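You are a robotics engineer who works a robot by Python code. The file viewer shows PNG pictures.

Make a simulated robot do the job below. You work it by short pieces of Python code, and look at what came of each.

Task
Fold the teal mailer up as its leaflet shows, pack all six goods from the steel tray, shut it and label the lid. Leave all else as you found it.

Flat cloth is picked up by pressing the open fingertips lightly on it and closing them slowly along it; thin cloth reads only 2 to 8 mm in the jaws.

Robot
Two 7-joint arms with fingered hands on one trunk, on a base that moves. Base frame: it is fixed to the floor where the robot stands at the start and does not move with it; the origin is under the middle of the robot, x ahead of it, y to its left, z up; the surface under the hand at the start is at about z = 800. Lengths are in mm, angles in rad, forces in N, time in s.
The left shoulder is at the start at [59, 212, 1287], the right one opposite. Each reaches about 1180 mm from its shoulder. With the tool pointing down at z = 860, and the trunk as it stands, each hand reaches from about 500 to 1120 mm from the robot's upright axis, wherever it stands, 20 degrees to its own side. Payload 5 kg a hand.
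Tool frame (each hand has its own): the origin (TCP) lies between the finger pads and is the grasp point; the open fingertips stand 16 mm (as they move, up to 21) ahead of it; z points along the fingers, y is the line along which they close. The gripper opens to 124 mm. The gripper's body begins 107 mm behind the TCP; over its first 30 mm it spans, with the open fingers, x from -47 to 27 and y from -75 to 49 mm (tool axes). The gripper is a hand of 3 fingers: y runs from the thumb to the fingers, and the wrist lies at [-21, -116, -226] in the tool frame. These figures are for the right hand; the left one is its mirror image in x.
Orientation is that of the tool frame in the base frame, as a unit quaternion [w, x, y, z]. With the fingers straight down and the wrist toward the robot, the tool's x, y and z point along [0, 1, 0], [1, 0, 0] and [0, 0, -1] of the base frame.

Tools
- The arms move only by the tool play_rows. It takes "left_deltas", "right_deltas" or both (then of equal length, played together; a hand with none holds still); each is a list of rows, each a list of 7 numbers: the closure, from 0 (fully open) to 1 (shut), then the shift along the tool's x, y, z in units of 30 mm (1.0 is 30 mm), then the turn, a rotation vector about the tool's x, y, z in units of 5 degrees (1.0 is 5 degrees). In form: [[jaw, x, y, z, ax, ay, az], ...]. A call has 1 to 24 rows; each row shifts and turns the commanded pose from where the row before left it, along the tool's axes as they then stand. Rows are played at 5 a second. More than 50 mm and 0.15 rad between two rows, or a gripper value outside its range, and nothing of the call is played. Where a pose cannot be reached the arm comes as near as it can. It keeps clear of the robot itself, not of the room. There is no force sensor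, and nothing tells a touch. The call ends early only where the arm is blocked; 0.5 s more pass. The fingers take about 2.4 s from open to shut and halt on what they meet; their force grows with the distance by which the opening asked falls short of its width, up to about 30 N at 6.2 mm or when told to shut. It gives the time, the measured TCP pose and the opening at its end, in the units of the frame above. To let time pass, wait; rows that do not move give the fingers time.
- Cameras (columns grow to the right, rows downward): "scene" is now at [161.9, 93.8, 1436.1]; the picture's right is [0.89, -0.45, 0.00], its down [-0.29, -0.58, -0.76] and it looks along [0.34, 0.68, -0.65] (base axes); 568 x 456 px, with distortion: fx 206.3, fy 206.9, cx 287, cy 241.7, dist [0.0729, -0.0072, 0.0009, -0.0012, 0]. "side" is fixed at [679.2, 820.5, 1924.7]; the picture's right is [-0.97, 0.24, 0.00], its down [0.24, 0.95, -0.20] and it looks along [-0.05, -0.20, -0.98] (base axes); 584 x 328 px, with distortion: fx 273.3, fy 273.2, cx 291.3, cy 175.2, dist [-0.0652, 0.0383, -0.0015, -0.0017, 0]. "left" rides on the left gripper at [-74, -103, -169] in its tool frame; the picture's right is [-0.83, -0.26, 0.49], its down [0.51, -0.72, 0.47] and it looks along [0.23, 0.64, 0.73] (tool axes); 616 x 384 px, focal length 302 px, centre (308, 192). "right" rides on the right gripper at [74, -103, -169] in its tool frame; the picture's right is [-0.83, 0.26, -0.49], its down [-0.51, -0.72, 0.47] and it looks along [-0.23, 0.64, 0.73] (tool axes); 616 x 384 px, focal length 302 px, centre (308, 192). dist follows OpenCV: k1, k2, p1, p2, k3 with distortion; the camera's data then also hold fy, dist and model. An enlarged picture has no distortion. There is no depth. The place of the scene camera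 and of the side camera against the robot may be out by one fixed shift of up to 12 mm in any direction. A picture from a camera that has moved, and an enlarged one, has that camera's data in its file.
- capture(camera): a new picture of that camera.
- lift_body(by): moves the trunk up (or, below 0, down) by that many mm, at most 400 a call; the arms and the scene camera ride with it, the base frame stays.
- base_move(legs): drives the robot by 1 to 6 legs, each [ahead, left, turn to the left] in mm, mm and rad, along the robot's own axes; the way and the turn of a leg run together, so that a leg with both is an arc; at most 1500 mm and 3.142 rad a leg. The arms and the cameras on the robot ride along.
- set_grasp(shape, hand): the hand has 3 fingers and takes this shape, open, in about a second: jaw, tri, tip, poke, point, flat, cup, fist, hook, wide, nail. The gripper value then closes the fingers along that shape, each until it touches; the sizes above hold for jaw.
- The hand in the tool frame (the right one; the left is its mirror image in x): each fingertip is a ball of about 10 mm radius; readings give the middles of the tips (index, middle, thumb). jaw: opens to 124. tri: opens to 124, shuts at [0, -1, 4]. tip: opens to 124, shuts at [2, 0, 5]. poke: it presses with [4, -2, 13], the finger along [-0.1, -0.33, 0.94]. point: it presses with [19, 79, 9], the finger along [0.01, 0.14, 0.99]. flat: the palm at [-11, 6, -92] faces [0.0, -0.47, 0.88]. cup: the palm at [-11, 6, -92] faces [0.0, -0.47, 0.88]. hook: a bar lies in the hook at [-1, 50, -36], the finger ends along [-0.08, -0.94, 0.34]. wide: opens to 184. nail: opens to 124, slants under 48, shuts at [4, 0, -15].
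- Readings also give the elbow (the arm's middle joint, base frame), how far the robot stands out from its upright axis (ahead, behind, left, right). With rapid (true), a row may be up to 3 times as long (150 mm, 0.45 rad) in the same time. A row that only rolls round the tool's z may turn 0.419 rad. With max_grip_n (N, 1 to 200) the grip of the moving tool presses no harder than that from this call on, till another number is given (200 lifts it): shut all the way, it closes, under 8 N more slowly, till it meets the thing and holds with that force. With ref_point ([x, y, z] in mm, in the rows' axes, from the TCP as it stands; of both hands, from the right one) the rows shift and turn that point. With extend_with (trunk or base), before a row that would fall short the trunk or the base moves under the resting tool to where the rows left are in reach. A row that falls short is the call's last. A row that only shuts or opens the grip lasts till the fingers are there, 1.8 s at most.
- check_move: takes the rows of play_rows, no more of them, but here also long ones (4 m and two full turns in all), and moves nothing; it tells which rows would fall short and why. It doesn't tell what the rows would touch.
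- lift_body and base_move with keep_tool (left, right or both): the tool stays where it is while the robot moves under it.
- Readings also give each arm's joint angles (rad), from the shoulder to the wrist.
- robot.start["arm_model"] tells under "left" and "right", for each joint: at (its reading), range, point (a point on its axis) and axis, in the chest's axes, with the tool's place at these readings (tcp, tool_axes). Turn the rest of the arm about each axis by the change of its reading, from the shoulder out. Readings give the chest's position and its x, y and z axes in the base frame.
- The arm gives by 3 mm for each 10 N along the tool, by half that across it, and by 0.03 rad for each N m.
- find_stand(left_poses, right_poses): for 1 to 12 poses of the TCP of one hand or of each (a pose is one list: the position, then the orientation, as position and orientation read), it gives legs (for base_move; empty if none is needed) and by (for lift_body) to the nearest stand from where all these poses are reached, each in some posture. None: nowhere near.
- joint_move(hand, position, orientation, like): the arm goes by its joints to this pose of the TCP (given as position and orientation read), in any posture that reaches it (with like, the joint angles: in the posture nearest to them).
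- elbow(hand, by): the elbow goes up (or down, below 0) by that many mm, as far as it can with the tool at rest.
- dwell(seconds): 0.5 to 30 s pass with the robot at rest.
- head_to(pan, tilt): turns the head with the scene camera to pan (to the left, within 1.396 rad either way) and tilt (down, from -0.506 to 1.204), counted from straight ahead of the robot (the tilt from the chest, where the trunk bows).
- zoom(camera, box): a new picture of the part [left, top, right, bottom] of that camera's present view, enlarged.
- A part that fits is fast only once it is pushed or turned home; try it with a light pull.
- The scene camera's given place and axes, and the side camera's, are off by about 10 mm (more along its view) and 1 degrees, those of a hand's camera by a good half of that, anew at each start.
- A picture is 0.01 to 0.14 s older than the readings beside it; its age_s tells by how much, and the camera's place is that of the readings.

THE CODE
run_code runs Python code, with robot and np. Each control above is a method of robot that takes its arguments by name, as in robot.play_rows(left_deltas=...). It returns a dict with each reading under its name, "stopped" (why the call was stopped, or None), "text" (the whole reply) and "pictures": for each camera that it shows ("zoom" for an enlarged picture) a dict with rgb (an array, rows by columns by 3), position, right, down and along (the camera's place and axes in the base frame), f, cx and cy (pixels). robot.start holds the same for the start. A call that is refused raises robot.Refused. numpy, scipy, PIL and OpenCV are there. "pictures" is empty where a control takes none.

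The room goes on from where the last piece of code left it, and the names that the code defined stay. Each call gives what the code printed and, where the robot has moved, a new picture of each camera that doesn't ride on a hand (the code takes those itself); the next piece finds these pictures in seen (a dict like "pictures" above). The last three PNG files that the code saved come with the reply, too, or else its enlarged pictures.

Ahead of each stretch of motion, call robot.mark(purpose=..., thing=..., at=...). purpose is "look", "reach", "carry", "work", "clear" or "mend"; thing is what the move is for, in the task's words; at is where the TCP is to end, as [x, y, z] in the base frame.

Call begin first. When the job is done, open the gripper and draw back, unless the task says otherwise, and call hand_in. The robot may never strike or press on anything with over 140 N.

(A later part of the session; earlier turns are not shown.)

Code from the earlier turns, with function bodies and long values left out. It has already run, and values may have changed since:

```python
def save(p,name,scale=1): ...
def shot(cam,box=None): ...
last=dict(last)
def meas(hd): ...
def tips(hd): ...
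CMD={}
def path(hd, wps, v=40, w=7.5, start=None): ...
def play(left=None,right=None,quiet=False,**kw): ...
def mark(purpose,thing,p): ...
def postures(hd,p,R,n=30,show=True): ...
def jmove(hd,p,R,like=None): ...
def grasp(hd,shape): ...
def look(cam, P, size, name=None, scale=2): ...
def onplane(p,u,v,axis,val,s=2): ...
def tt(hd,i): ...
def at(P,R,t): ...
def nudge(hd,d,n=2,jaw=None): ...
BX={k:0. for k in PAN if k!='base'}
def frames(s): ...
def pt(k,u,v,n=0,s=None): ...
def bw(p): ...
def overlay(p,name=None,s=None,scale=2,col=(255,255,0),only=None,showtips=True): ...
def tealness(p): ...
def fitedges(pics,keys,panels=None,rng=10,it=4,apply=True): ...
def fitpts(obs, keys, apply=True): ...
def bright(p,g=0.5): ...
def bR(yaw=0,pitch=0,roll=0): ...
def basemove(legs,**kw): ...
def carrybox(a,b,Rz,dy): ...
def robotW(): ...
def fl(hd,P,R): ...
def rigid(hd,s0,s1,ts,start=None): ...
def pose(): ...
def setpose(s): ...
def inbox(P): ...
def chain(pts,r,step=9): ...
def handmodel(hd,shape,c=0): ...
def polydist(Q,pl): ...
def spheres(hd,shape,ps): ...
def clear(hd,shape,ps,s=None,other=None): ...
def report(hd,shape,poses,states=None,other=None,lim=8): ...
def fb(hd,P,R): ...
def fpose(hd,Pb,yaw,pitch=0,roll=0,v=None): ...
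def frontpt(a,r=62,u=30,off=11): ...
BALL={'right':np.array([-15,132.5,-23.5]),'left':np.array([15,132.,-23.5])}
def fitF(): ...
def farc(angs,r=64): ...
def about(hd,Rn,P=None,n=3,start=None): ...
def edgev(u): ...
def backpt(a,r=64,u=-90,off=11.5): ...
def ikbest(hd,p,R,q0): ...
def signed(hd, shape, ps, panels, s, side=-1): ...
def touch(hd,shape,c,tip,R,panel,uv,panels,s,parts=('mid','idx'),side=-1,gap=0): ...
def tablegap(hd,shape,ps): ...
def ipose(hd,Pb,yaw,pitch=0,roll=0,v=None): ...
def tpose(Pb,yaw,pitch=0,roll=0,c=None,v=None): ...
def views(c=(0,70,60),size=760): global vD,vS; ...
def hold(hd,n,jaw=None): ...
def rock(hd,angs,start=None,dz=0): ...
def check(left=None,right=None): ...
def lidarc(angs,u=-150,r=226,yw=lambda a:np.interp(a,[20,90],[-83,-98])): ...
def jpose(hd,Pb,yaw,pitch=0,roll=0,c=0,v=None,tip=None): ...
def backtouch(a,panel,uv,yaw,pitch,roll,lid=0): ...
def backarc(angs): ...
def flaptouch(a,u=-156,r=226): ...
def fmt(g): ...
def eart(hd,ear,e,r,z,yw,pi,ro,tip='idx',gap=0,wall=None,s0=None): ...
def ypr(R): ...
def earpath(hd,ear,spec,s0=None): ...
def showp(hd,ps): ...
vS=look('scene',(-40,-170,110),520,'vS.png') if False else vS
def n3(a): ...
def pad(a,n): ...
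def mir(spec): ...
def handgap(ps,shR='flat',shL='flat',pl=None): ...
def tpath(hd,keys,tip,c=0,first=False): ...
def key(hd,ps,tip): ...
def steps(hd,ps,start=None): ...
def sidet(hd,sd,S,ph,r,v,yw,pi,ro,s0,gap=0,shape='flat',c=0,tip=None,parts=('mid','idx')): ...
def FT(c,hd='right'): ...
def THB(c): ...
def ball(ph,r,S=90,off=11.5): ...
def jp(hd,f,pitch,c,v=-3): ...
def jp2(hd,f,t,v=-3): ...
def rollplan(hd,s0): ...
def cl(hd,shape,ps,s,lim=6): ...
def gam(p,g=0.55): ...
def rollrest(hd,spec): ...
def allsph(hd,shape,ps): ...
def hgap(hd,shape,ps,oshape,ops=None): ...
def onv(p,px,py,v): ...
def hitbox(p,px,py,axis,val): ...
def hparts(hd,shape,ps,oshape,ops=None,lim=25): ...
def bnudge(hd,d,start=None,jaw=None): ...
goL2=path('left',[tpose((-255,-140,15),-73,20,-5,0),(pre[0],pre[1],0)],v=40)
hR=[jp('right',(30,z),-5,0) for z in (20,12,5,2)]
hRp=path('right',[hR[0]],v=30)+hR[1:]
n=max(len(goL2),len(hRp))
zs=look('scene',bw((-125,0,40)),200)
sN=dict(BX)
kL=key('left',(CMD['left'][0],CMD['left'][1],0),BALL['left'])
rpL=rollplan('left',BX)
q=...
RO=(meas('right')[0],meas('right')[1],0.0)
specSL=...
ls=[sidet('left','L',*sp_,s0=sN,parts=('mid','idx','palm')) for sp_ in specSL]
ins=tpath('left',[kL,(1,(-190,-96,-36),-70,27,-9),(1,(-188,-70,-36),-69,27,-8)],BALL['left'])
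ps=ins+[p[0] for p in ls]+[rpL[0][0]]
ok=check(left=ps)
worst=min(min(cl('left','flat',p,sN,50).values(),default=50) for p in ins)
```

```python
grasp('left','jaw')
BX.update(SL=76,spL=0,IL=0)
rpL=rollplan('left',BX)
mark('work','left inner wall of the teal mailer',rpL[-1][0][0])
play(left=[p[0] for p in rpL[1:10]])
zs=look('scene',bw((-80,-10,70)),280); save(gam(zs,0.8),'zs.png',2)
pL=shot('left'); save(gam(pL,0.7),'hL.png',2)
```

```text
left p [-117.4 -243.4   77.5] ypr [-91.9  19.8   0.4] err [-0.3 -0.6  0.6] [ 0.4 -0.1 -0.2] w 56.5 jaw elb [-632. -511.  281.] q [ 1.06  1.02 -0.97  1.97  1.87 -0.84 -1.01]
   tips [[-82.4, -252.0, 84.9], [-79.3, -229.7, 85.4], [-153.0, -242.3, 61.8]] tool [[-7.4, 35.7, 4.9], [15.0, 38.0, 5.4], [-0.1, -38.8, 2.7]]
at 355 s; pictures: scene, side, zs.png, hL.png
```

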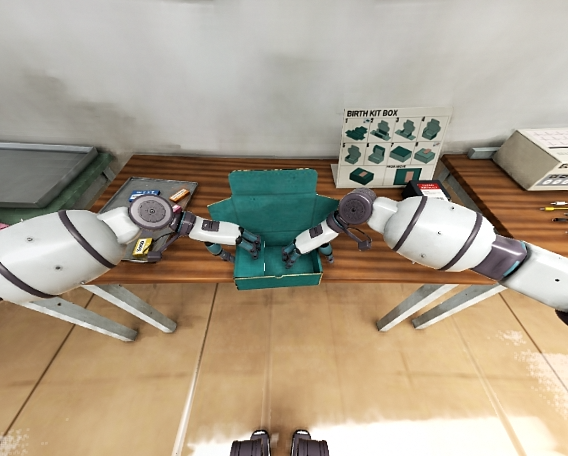

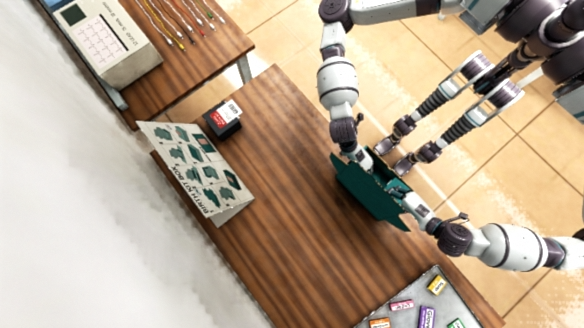

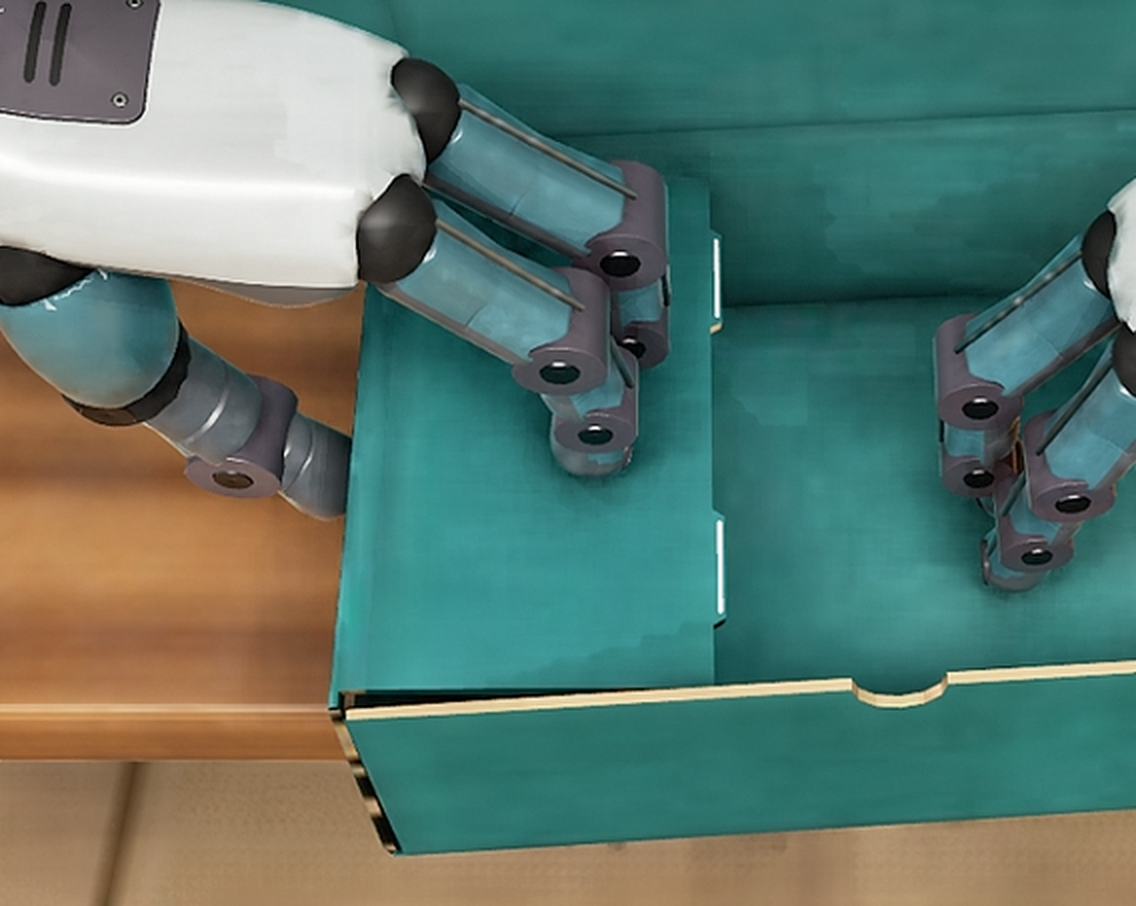

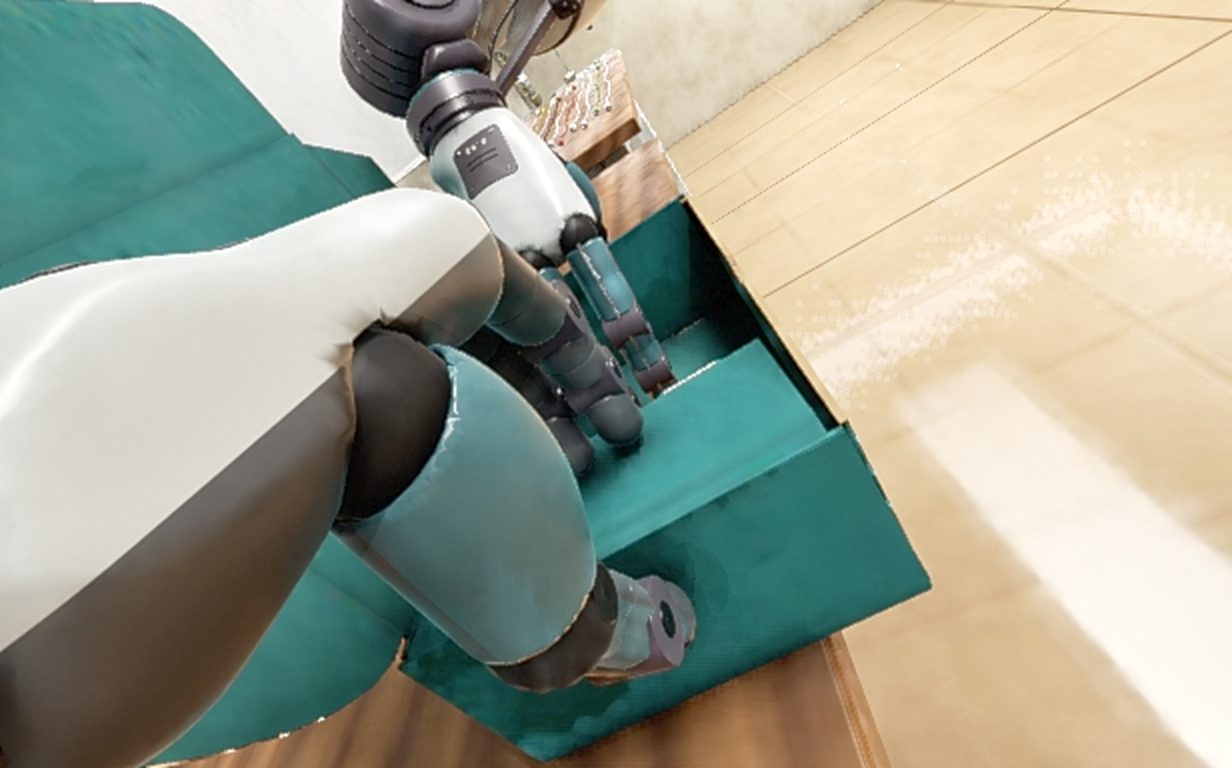

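```python
zt=look('left',bw((120,-43,4)),70); save(gam(zt,0.45),'zt.png',2)
finL=[tpose((-124.8,-6.5,35),-90,2,0,0.98),tpose((-124.8,-6.5,33),-90,1,0,1.0),tpose((-124.8,-6.5,30),-90,0,0,1.0),tpose((-124.8,-6.5,28),-90,0,0,1.0)]
play(left=[p[0] for p in rpL[10:]]+n3(finL),max_grip_n=10)
zs=look('scene',bw((-118,-55,55)),110); save(gam(zs,0.6),'zs.png',2)
zl=look('left',bw((-124,-76,80)),50); save(gam(zl,0.6),'zl.png',2)
```

```text
left p [-132.9 -243.1   34.7] ypr [-91.7   0.7   0.5] err [ 3.2 -0.8  6.7] [ 0.5 -0.7 -0.1] w 31.6 jaw elb [-610. -470.  290.] q [ 1.2   0.97 -1.13  1.98  1.51 -0.99 -0.7 ]
   tips [[-108.9, -252.1, 31.1], [-108.4, -229.1, 31.1], [-152.3, -243.6, 32.5]] tool [[-8.3, 24.2, 3.8], [14.7, 24.0, 4.0], [-1.1, -19.4, 1.9]]
at 366 s; pictures: scene, side, zt.png, zs.png, zl.png
```

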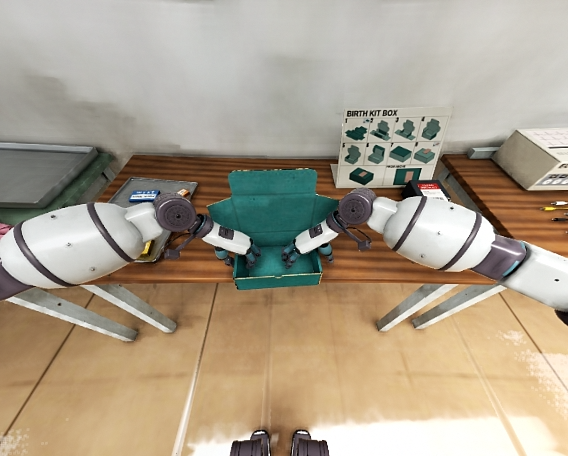

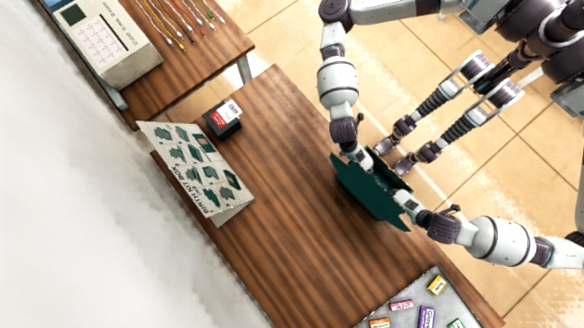

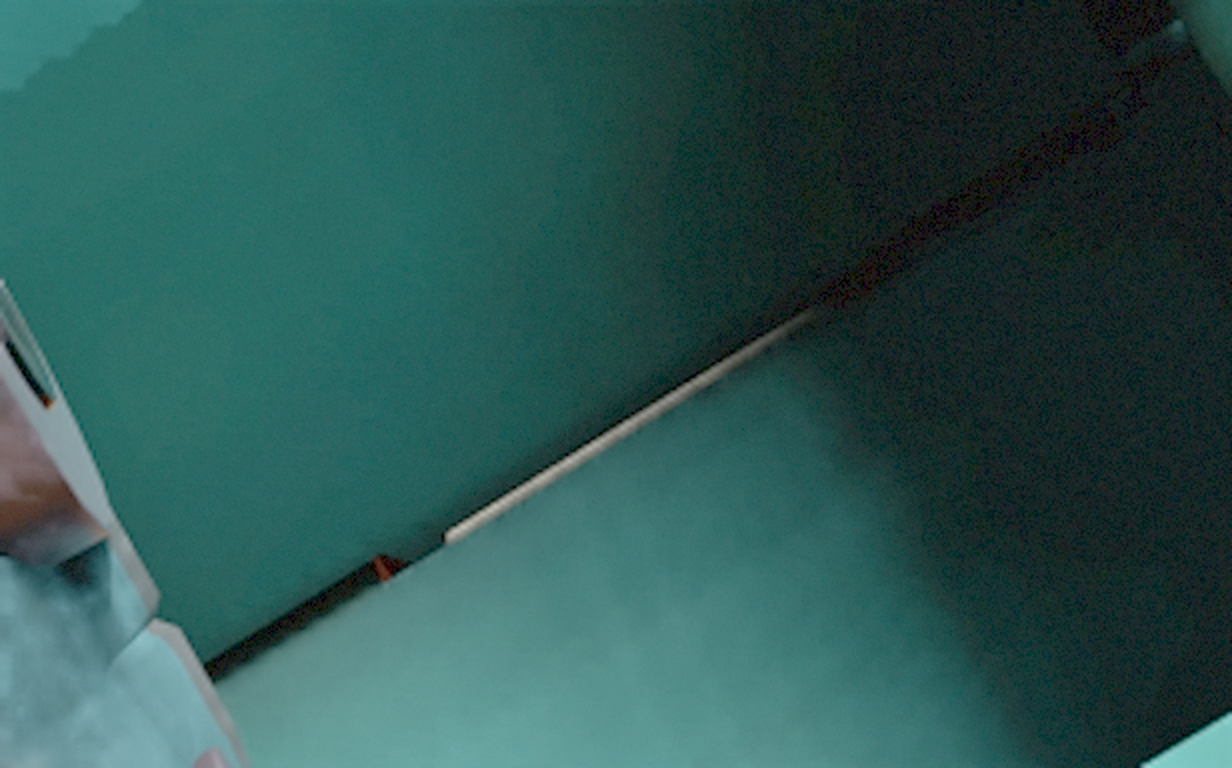

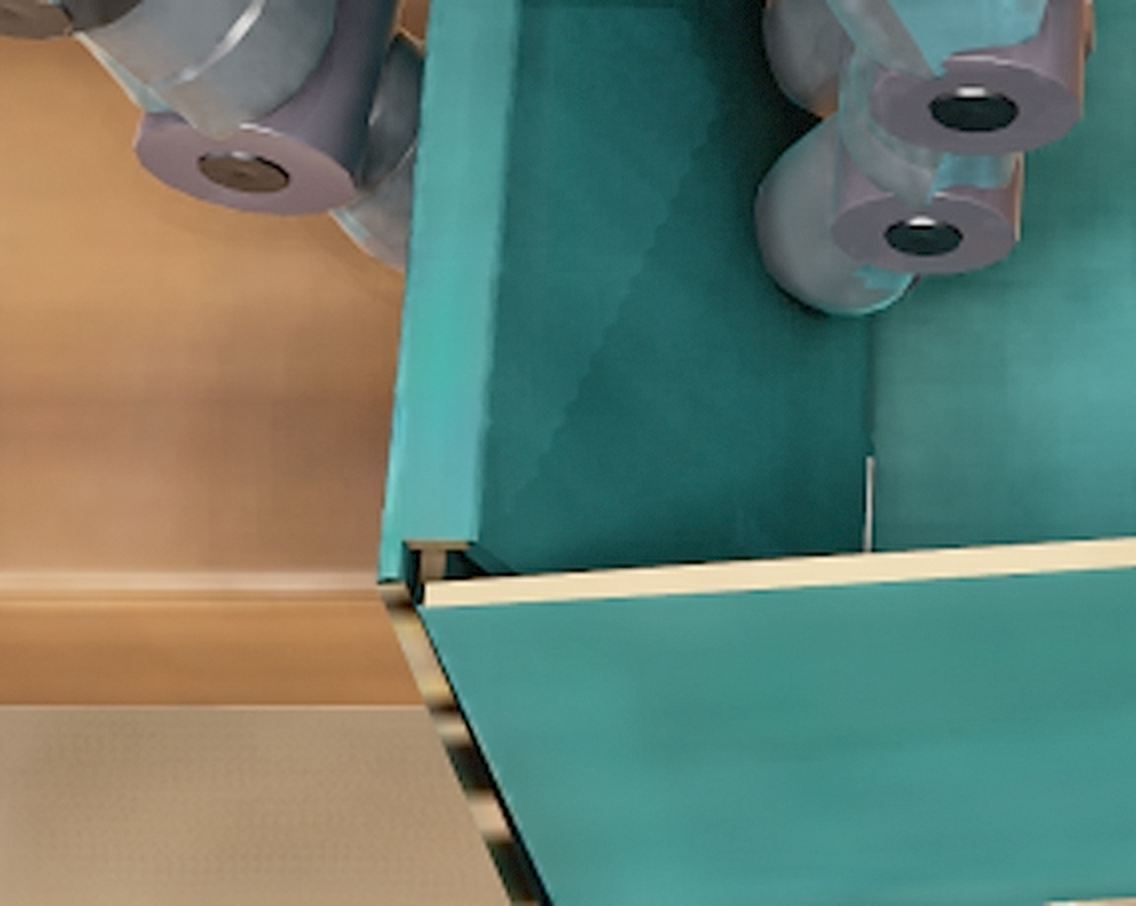

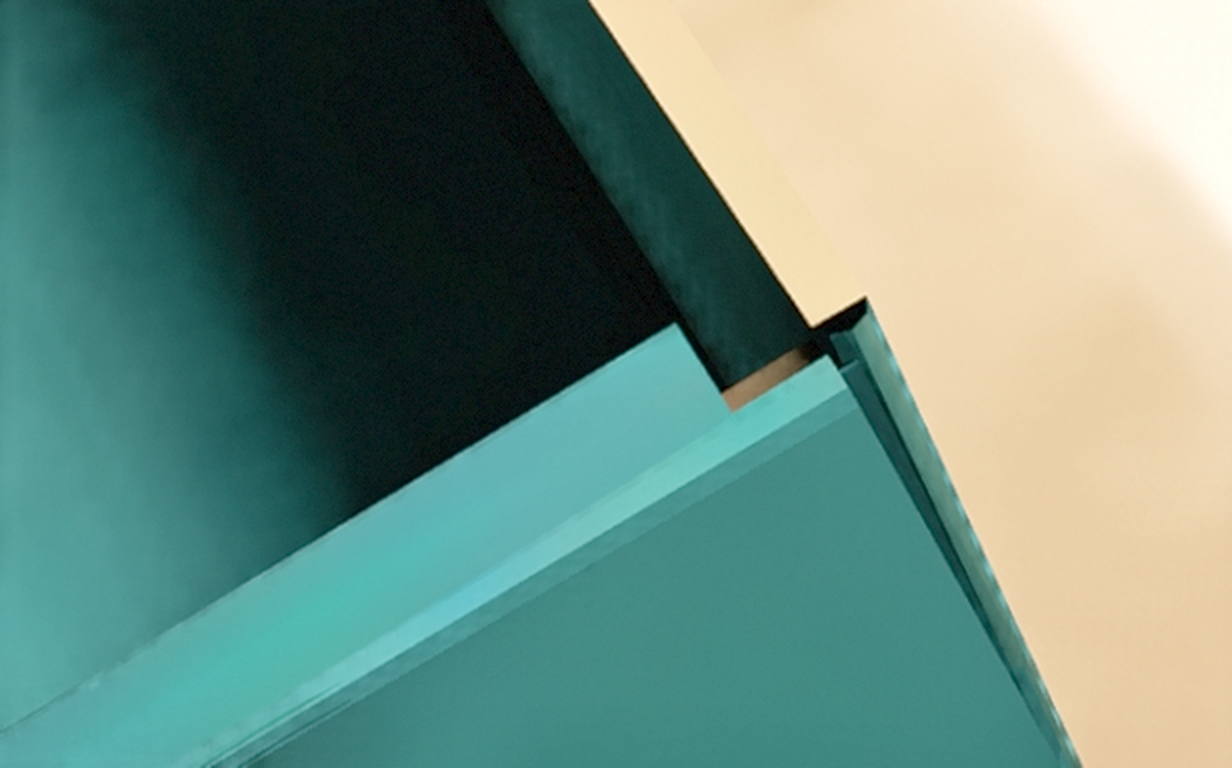

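```python
p=n3([tpose((-124.8,-6.5,33),-90,0,0,1.0)])
play(left=p*4,max_grip_n=20)
zs=look('scene',bw((-118,-55,55)),110); save(gam(zs,0.6),'zs.png',2)
zr=look('right',bw((-120,0,20)),200); save(gam(zr,0.5),'zr.png',2)
```

```text
left p [-133.6 -242.5   34.9] ypr [-91.7   0.6   0.4] err [ 2.5 -0.2  1.9] [ 0.4 -0.6 -0.1] w 26.9 jaw elb [-614. -471.  292.] q [ 1.2   0.97 -1.13  1.98  1.51 -1.   -0.7 ]
   tips [[-111.9, -251.4, 30.5], [-109.9, -227.7, 31.6], [-151.8, -243.5, 32.2]] tool [[-8.3, 21.9, 4.6], [15.5, 23.2, 3.7], [-1.6, -18.2, 2.5]]
at 373 s; pictures: scene, side, zs.png, zr.png
```

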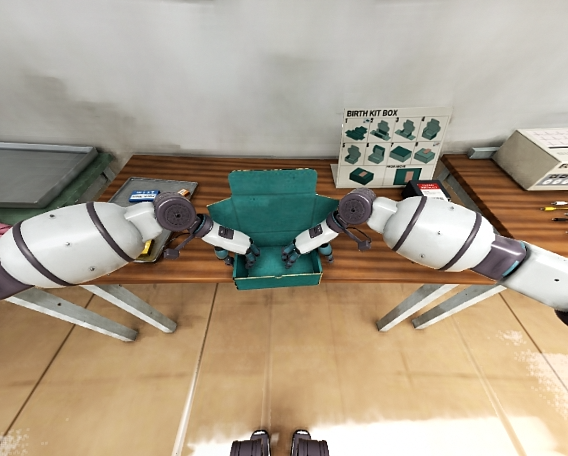

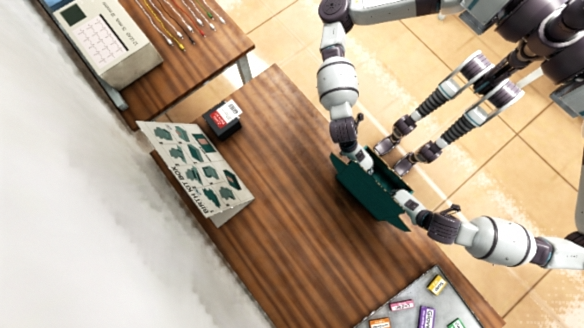

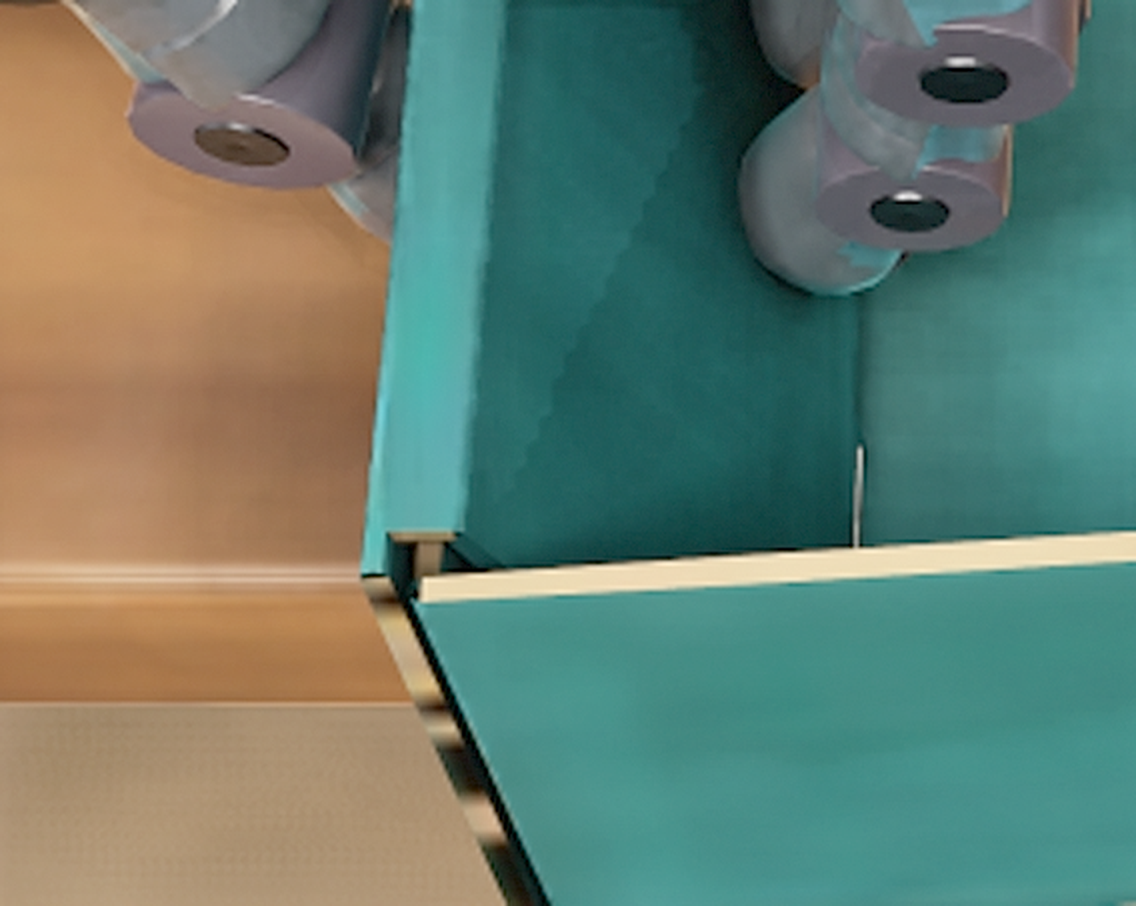

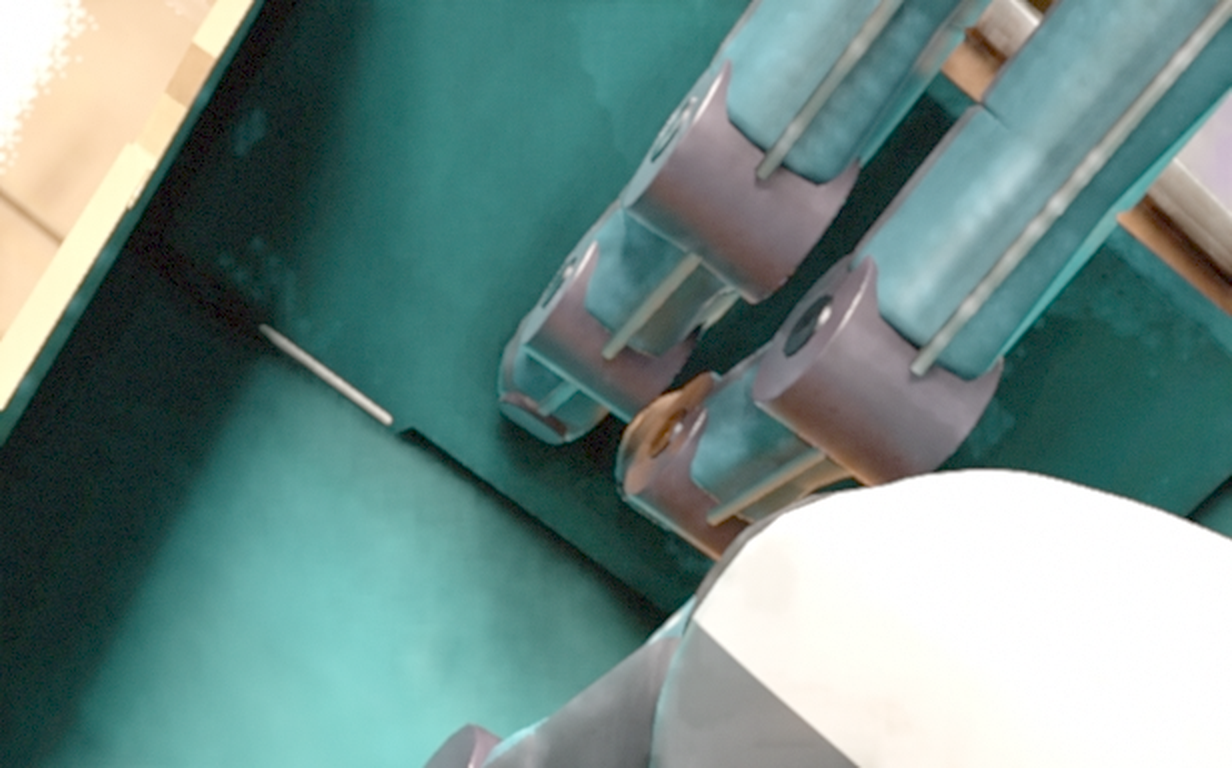

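```python
p=n3([tpose((-124.3,-6.5,36),-90,0,0,0.94)])
play(left=p*5,max_grip_n=200)
zs=look('scene',bw((-118,-55,55)),110); save(gam(zs,0.6),'zs.png',2)
zr=look('right',bw((-120,-30,20)),120); save(gam(zr,0.5),'zr.png',2)
```

```text
left p [-135.6 -242.9   34.8] ypr [-91.6   0.2   0.3] err [-0.  -0.6 -1.2] [ 0.3 -0.2  0. ] w 10.2 jaw elb [-615. -473.  292.] q [ 1.2   0.97 -1.13  1.99  1.5  -1.   -0.69]
   tips [[-124.0, -252.0, 31.1], [-123.2, -226.7, 31.6], [-147.7, -243.4, 32.5]] tool [[-8.8, 11.8, 3.7], [16.6, 11.9, 3.3], [-0.8, -12.1, 2.3]]
at 380 s; pictures: scene, side, zs.png, zr.png
```

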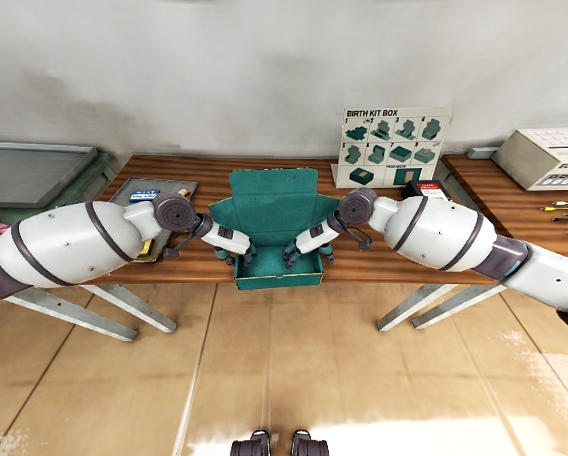

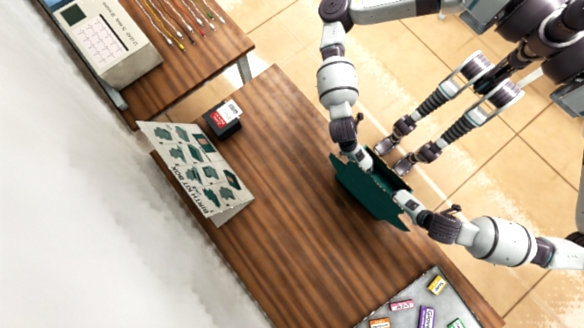

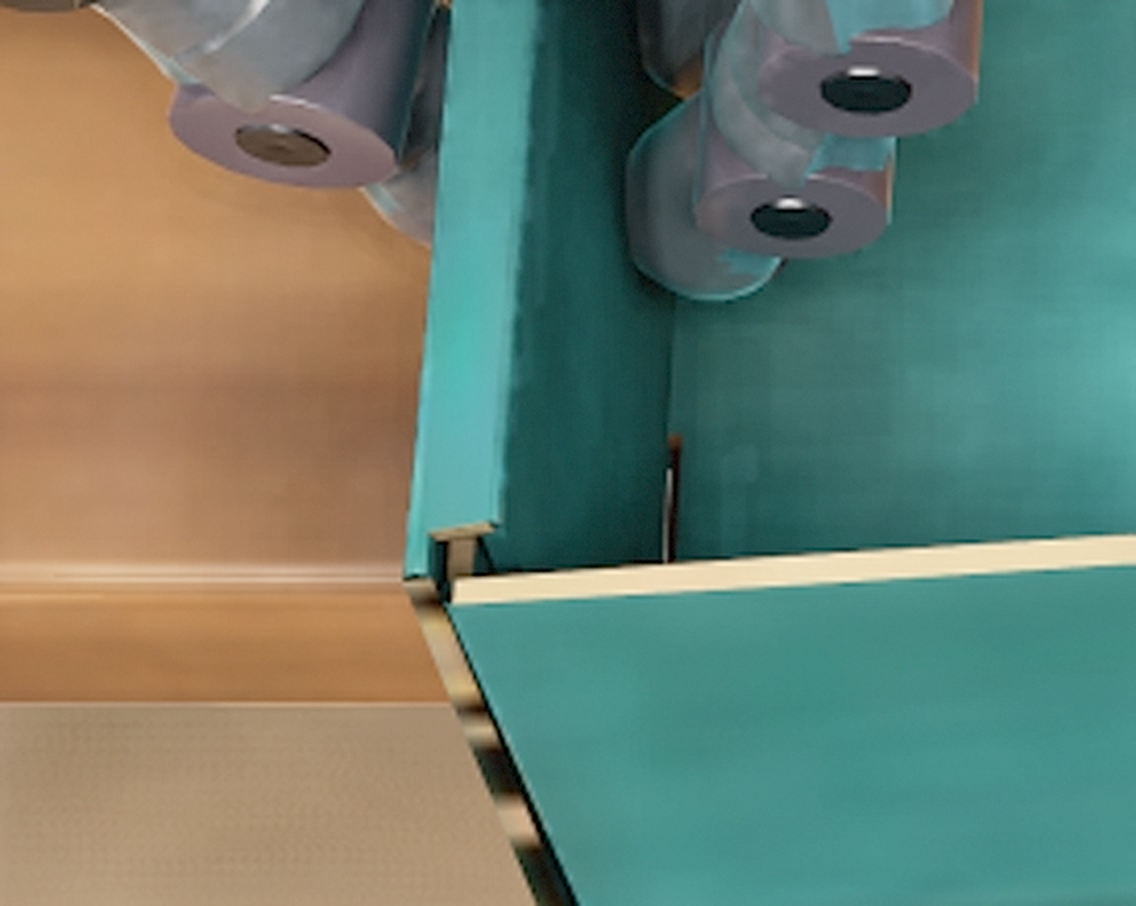

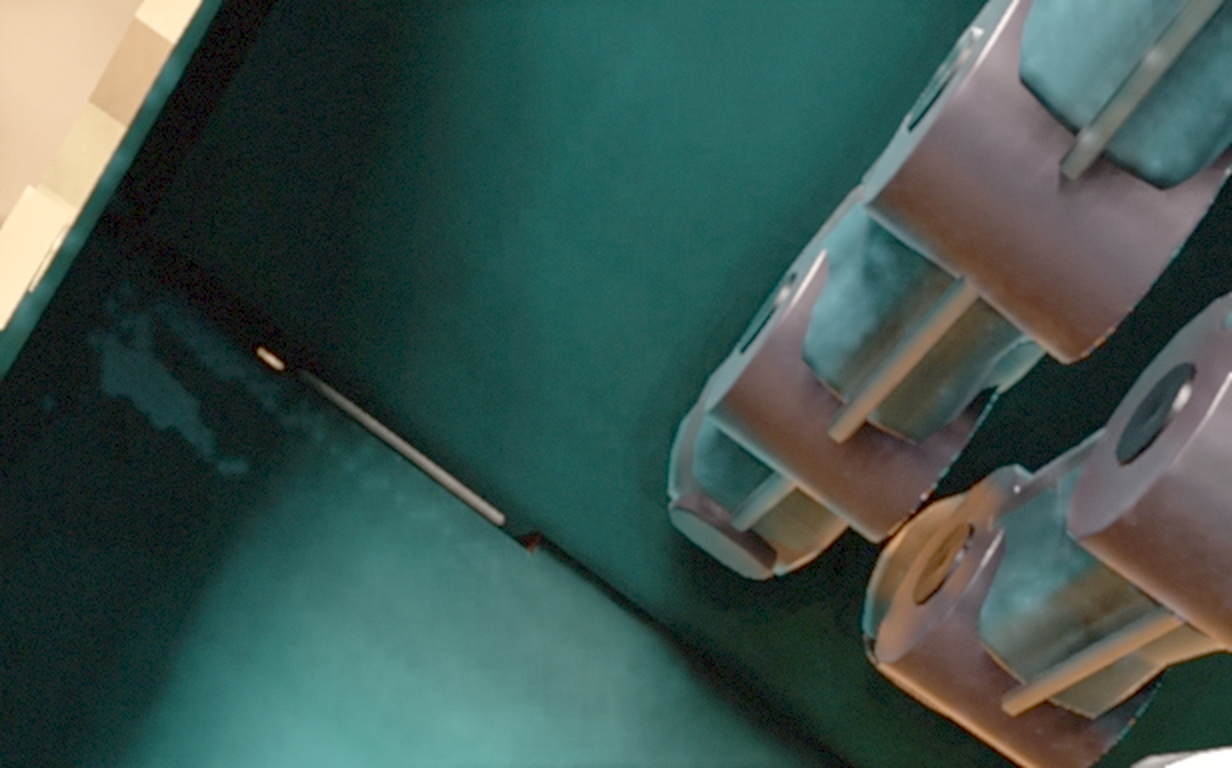

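```python
p=n3([tpose((-124.3,-6.5,32),-90,0,0,0.94),tpose((-124.3,-6.5,30),-90,0,0,0.91),tpose((-124.3,-6.5,29),-90,0,0,0.88),tpose((-124.3,-6.5,30),-90,0,0,0.84),tpose((-124.3,-6.5,32),-90,0,0,0.80)])
play(left=p)
zs=look('scene',bw((-118,-55,55)),110); save(gam(zs,0.6),'zs.png',2)
zr=look('right',bw((-120,-43,4)),70); save(gam(zr,0.45),'zr.png',2)
```

```text
left p [-134.5 -243.4   32.3] ypr [-91.8   0.3   0.3] err [ 1.1 -1.   0.3] [ 0.3 -0.3 -0.2] w 24.4 jaw elb [-611. -471.  289.] q [ 1.2   0.97 -1.13  1.98  1.5  -1.   -0.7 ]
   tips [[-112.1, -252.1, 28.2], [-112.6, -228.4, 28.2], [-158.0, -242.8, 29.1]] tool [[-8.0, 22.6, 4.2], [15.6, 21.3, 4.3], [-0.2, -23.6, 3.1]]
at 388 s; pictures: scene, side, zs.png, zr.png
```

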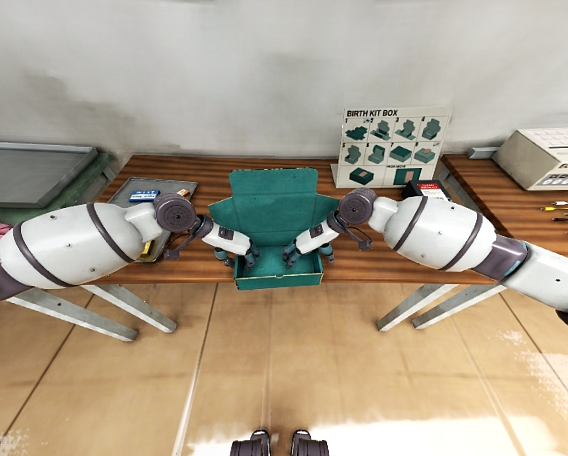

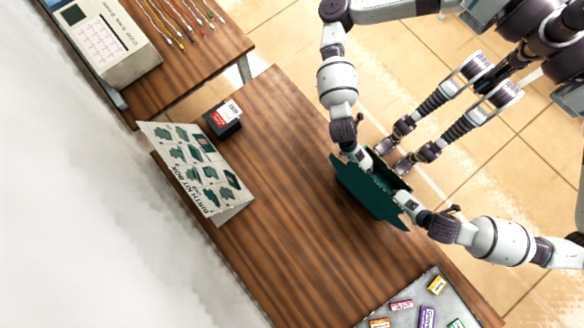

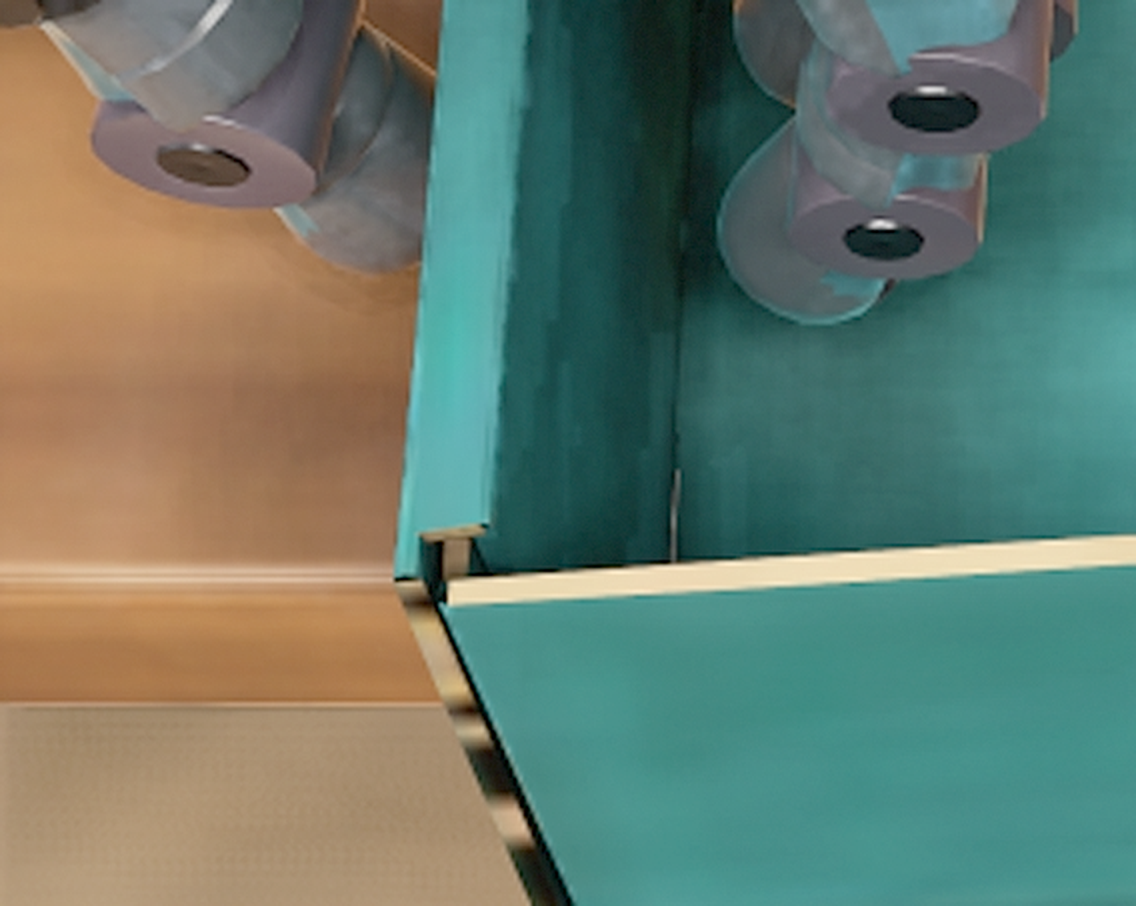

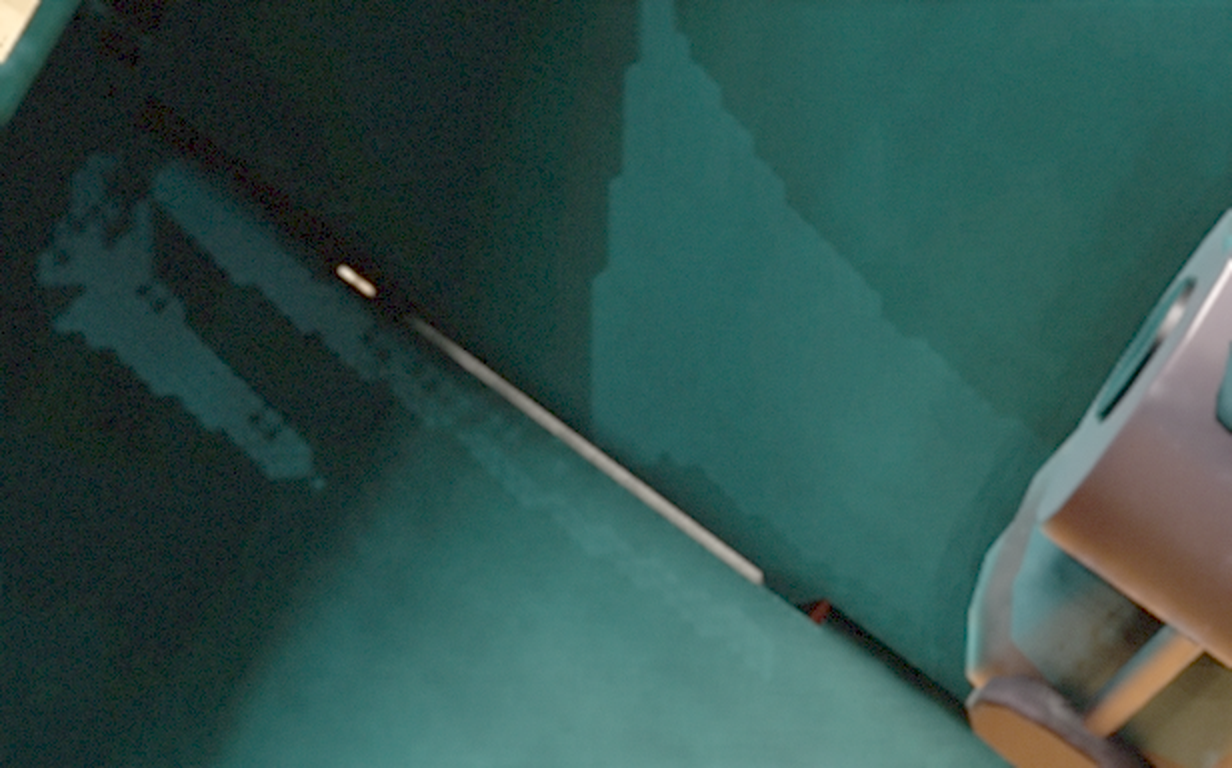

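```python
views((-20,-190,90),520)
BX.update(SL=90,spL=82,IL=98,F=89)
fitedges([vS,vD],['x','y','yaw','B'],rng=8,it=4)
print([np.round(hitbox(zs,*px,1,-78.5),1) for px in [(424,535),(489,526)]],[np.round(hitbox(zs,*px,1,-83),1) for px in [(397,581),(421,580)]])
k=key('left',(CMD['left'][0],CMD['left'][1],0.8),FT(0.8,'left')); print(k)
top=tpath('left',[k,(2,(-98,-3,66),-90,6,0,0.70),(2,(-103,-3,102),-90,17,0,0.60),(2,(-122,-3,101),-90,22,0,0.55)],lambda c:FT(c,'left'))
for p in top: print(round(p[2],2),cl('left','jaw',p,BX,10))
mark('work','top of the left inner wall of the teal mailer',top[-1][0])
play(left=top)
print([np.round(inbox(t),1) for t in tips('left')])
zs=look('scene',bw((-118,-35,75)),130); overlay(gam(zs,0.7),'zs.png',only=['spL','F'])
zl=look('left',bw((-122,-20,85)),100); overlay(gam(zl,0.7),'zl.png',only=['spL','F'])
```

```text
fit {'x': -9.2, 'y': -239.4, 'yaw': -1.4, 'B': 87.7} n [165, 114] med 0.22
[array([-127.3,  -78.5,   82.9]), array([-121.3,  -78.5,   83.8])] [array([-129.3,  -83. ,   82.9]), array([-127.2,  -83. ,   82.9])]
(0, (np.float64(-103.99449137459641), np.float64(-2.719023924496205), np.float64(26.999999999999996)), np.float64(-90.16949717764976), np.float64(0.0), np.float64(0.0), 0.8)
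0.75 {'idx-IL': 9.7, 'th-SL': 9.8, 'mid-IL': 9.7}
0.7 {}
0.65 {}
0.6 {}
0.57 {'idx-spL': 8.9, 'idx-IL': 8.9, 'mid-spL': 8.9, 'mid-IL': 8.9}
0.55 {'idx-SL': 7.1, 'idx-spL': 4.8, 'idx-IL': 4.8, 'mid-SL': 7.1, 'mid-spL': 4.8, 'mid-IL': 4.8}
left p [-168.1 -243.2   92.1] ypr [-91.8  22.    0.4] err [-0.  -1.3  0.6] [ 0.4  0.  -0.1] w 54.7 jaw elb [-659. -537.  302.] q [ 1.01  1.11 -0.91  1.95  2.05 -0.86 -1.17]
   tips [[-131.3, -253.1, 101.3], [-130.9, -229.1, 102.8], [-202.3, -241.9, 75.3]] tool [[-8.8, 37.8, 5.3], [15.2, 38.1, 3.9], [0.2, -38.0, 2.8]]
[array([-121.8,  -16.8,  101.3]), array([-122. ,    7.2,  102.8]), array([-193. ,   -7.4,   75.3])]
at 397 s; pictures: scene, side, zs.png, zl.png
```

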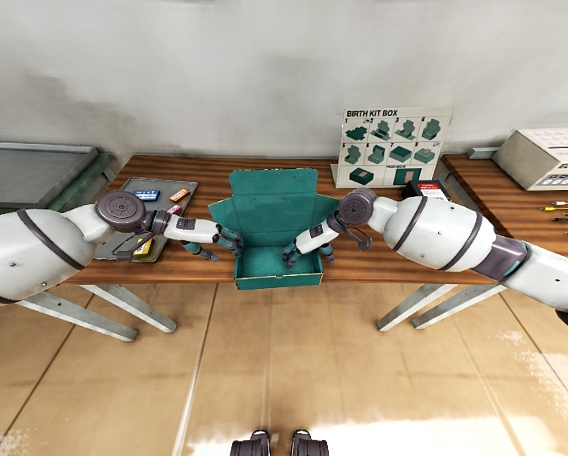

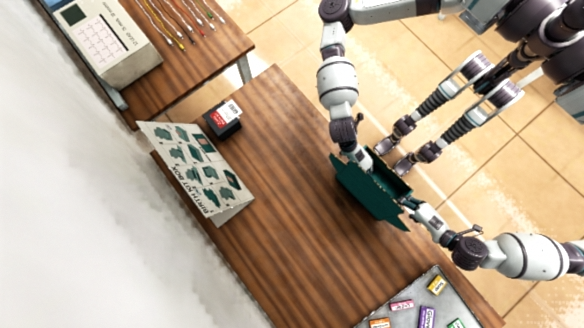

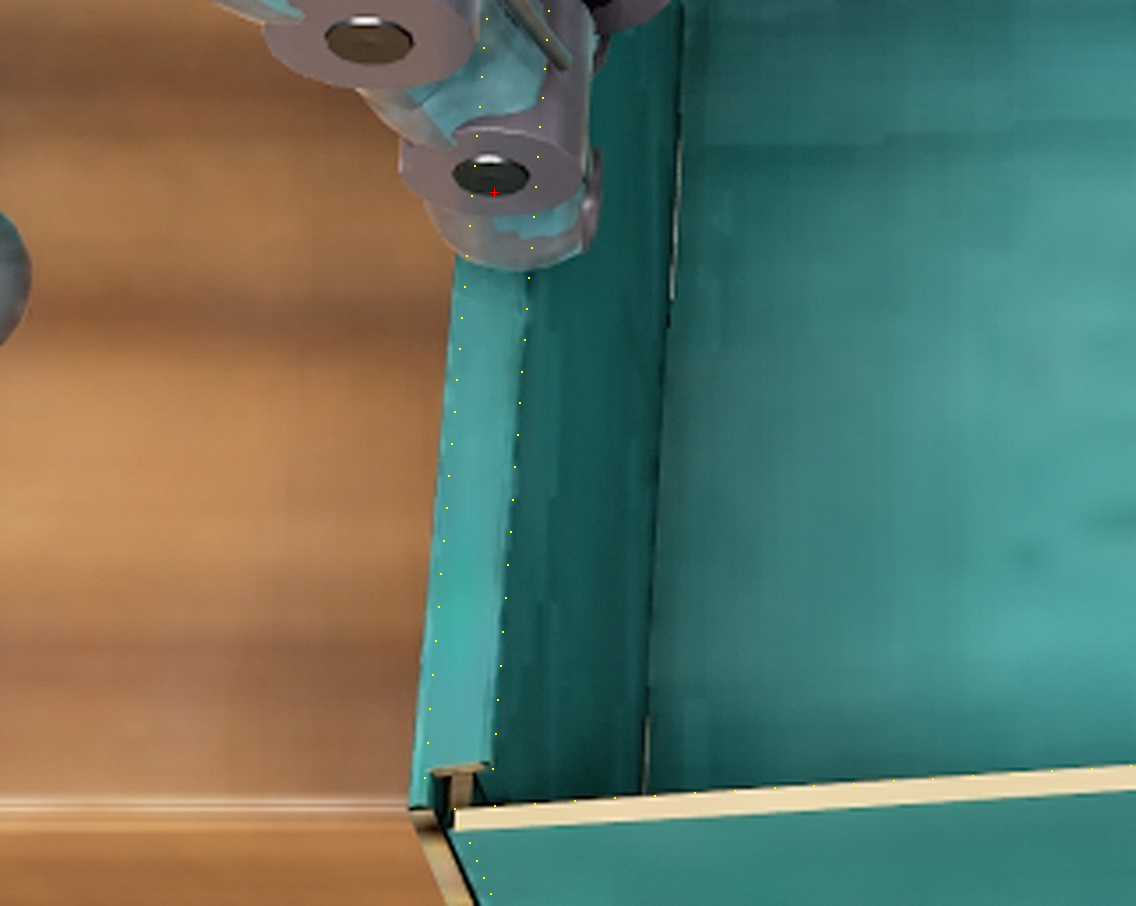

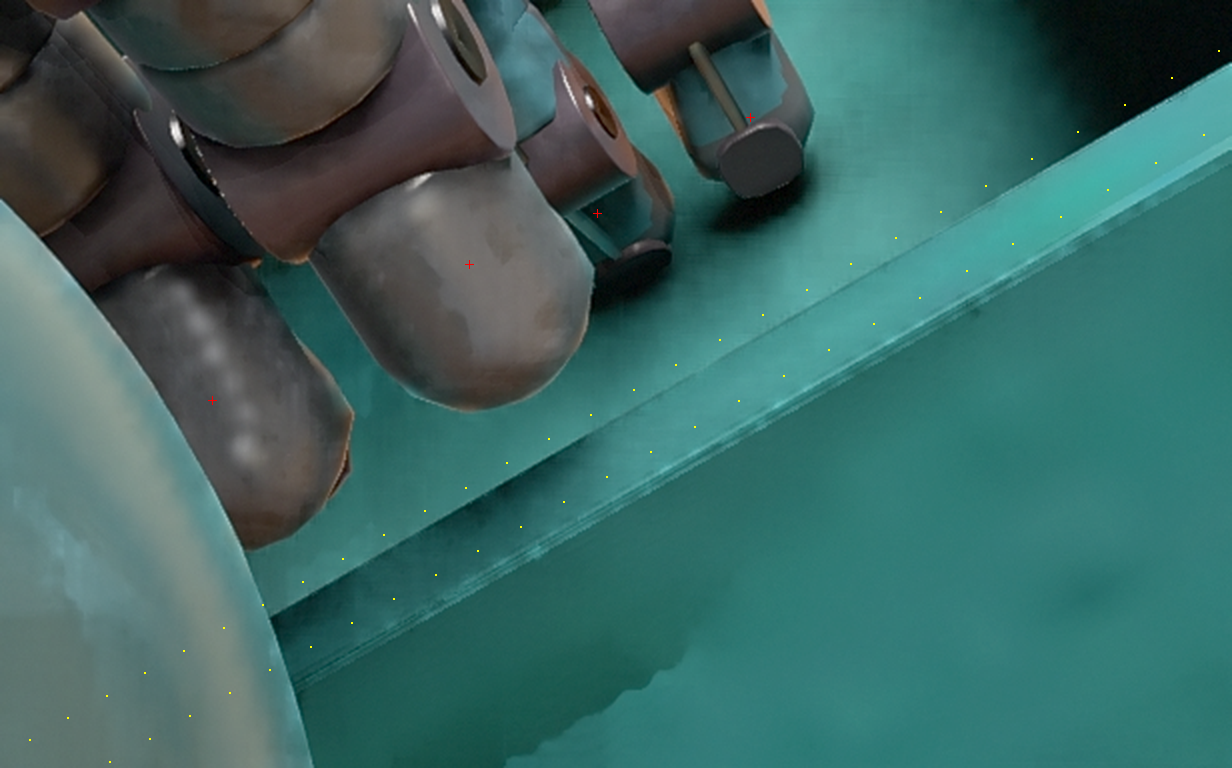

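```python
play(left=[bnudge('left',(-2,0,-6)),bnudge('left',(-2,0,-14)),bnudge('left',(-2,0,-22)),bnudge('left',(-2,0,-22))])
print([np.round(inbox(t),1) for t in tips('left')])
zs=look('scene',bw((-118,-35,75)),130); overlay(gam(zs,0.7),'zs.png',only=['spL','F'])
zr=look('right',bw((-120,-43,4)),70); save(gam(zr,0.45),'zr.png',2)
```

```text
left p [-168.9 -240.8   80.1] ypr [-92.1  23.5   0.7] err [ 1.1  1.  10.6] [ 0.6 -1.5 -0.4] w 57.7 jaw elb [-658. -540.  298.] q [ 0.97  1.1  -0.9   1.93  2.08 -0.86 -1.23]
   tips [[-131.9, -250.7, 90.9], [-131.0, -226.0, 92.2], [-203.9, -238.7, 61.8]] tool [[-8.5, 38.6, 4.9], [16.2, 39.1, 4.0], [0.8, -39.4, 2.8]]
[array([-122.4,  -14.4,   90.9]), array([-122.1,   10.3,   92.2]), array([-194.7,   -4.3,   61.8])]
at 404 s; pictures: scene, side, zs.png, zr.png
```

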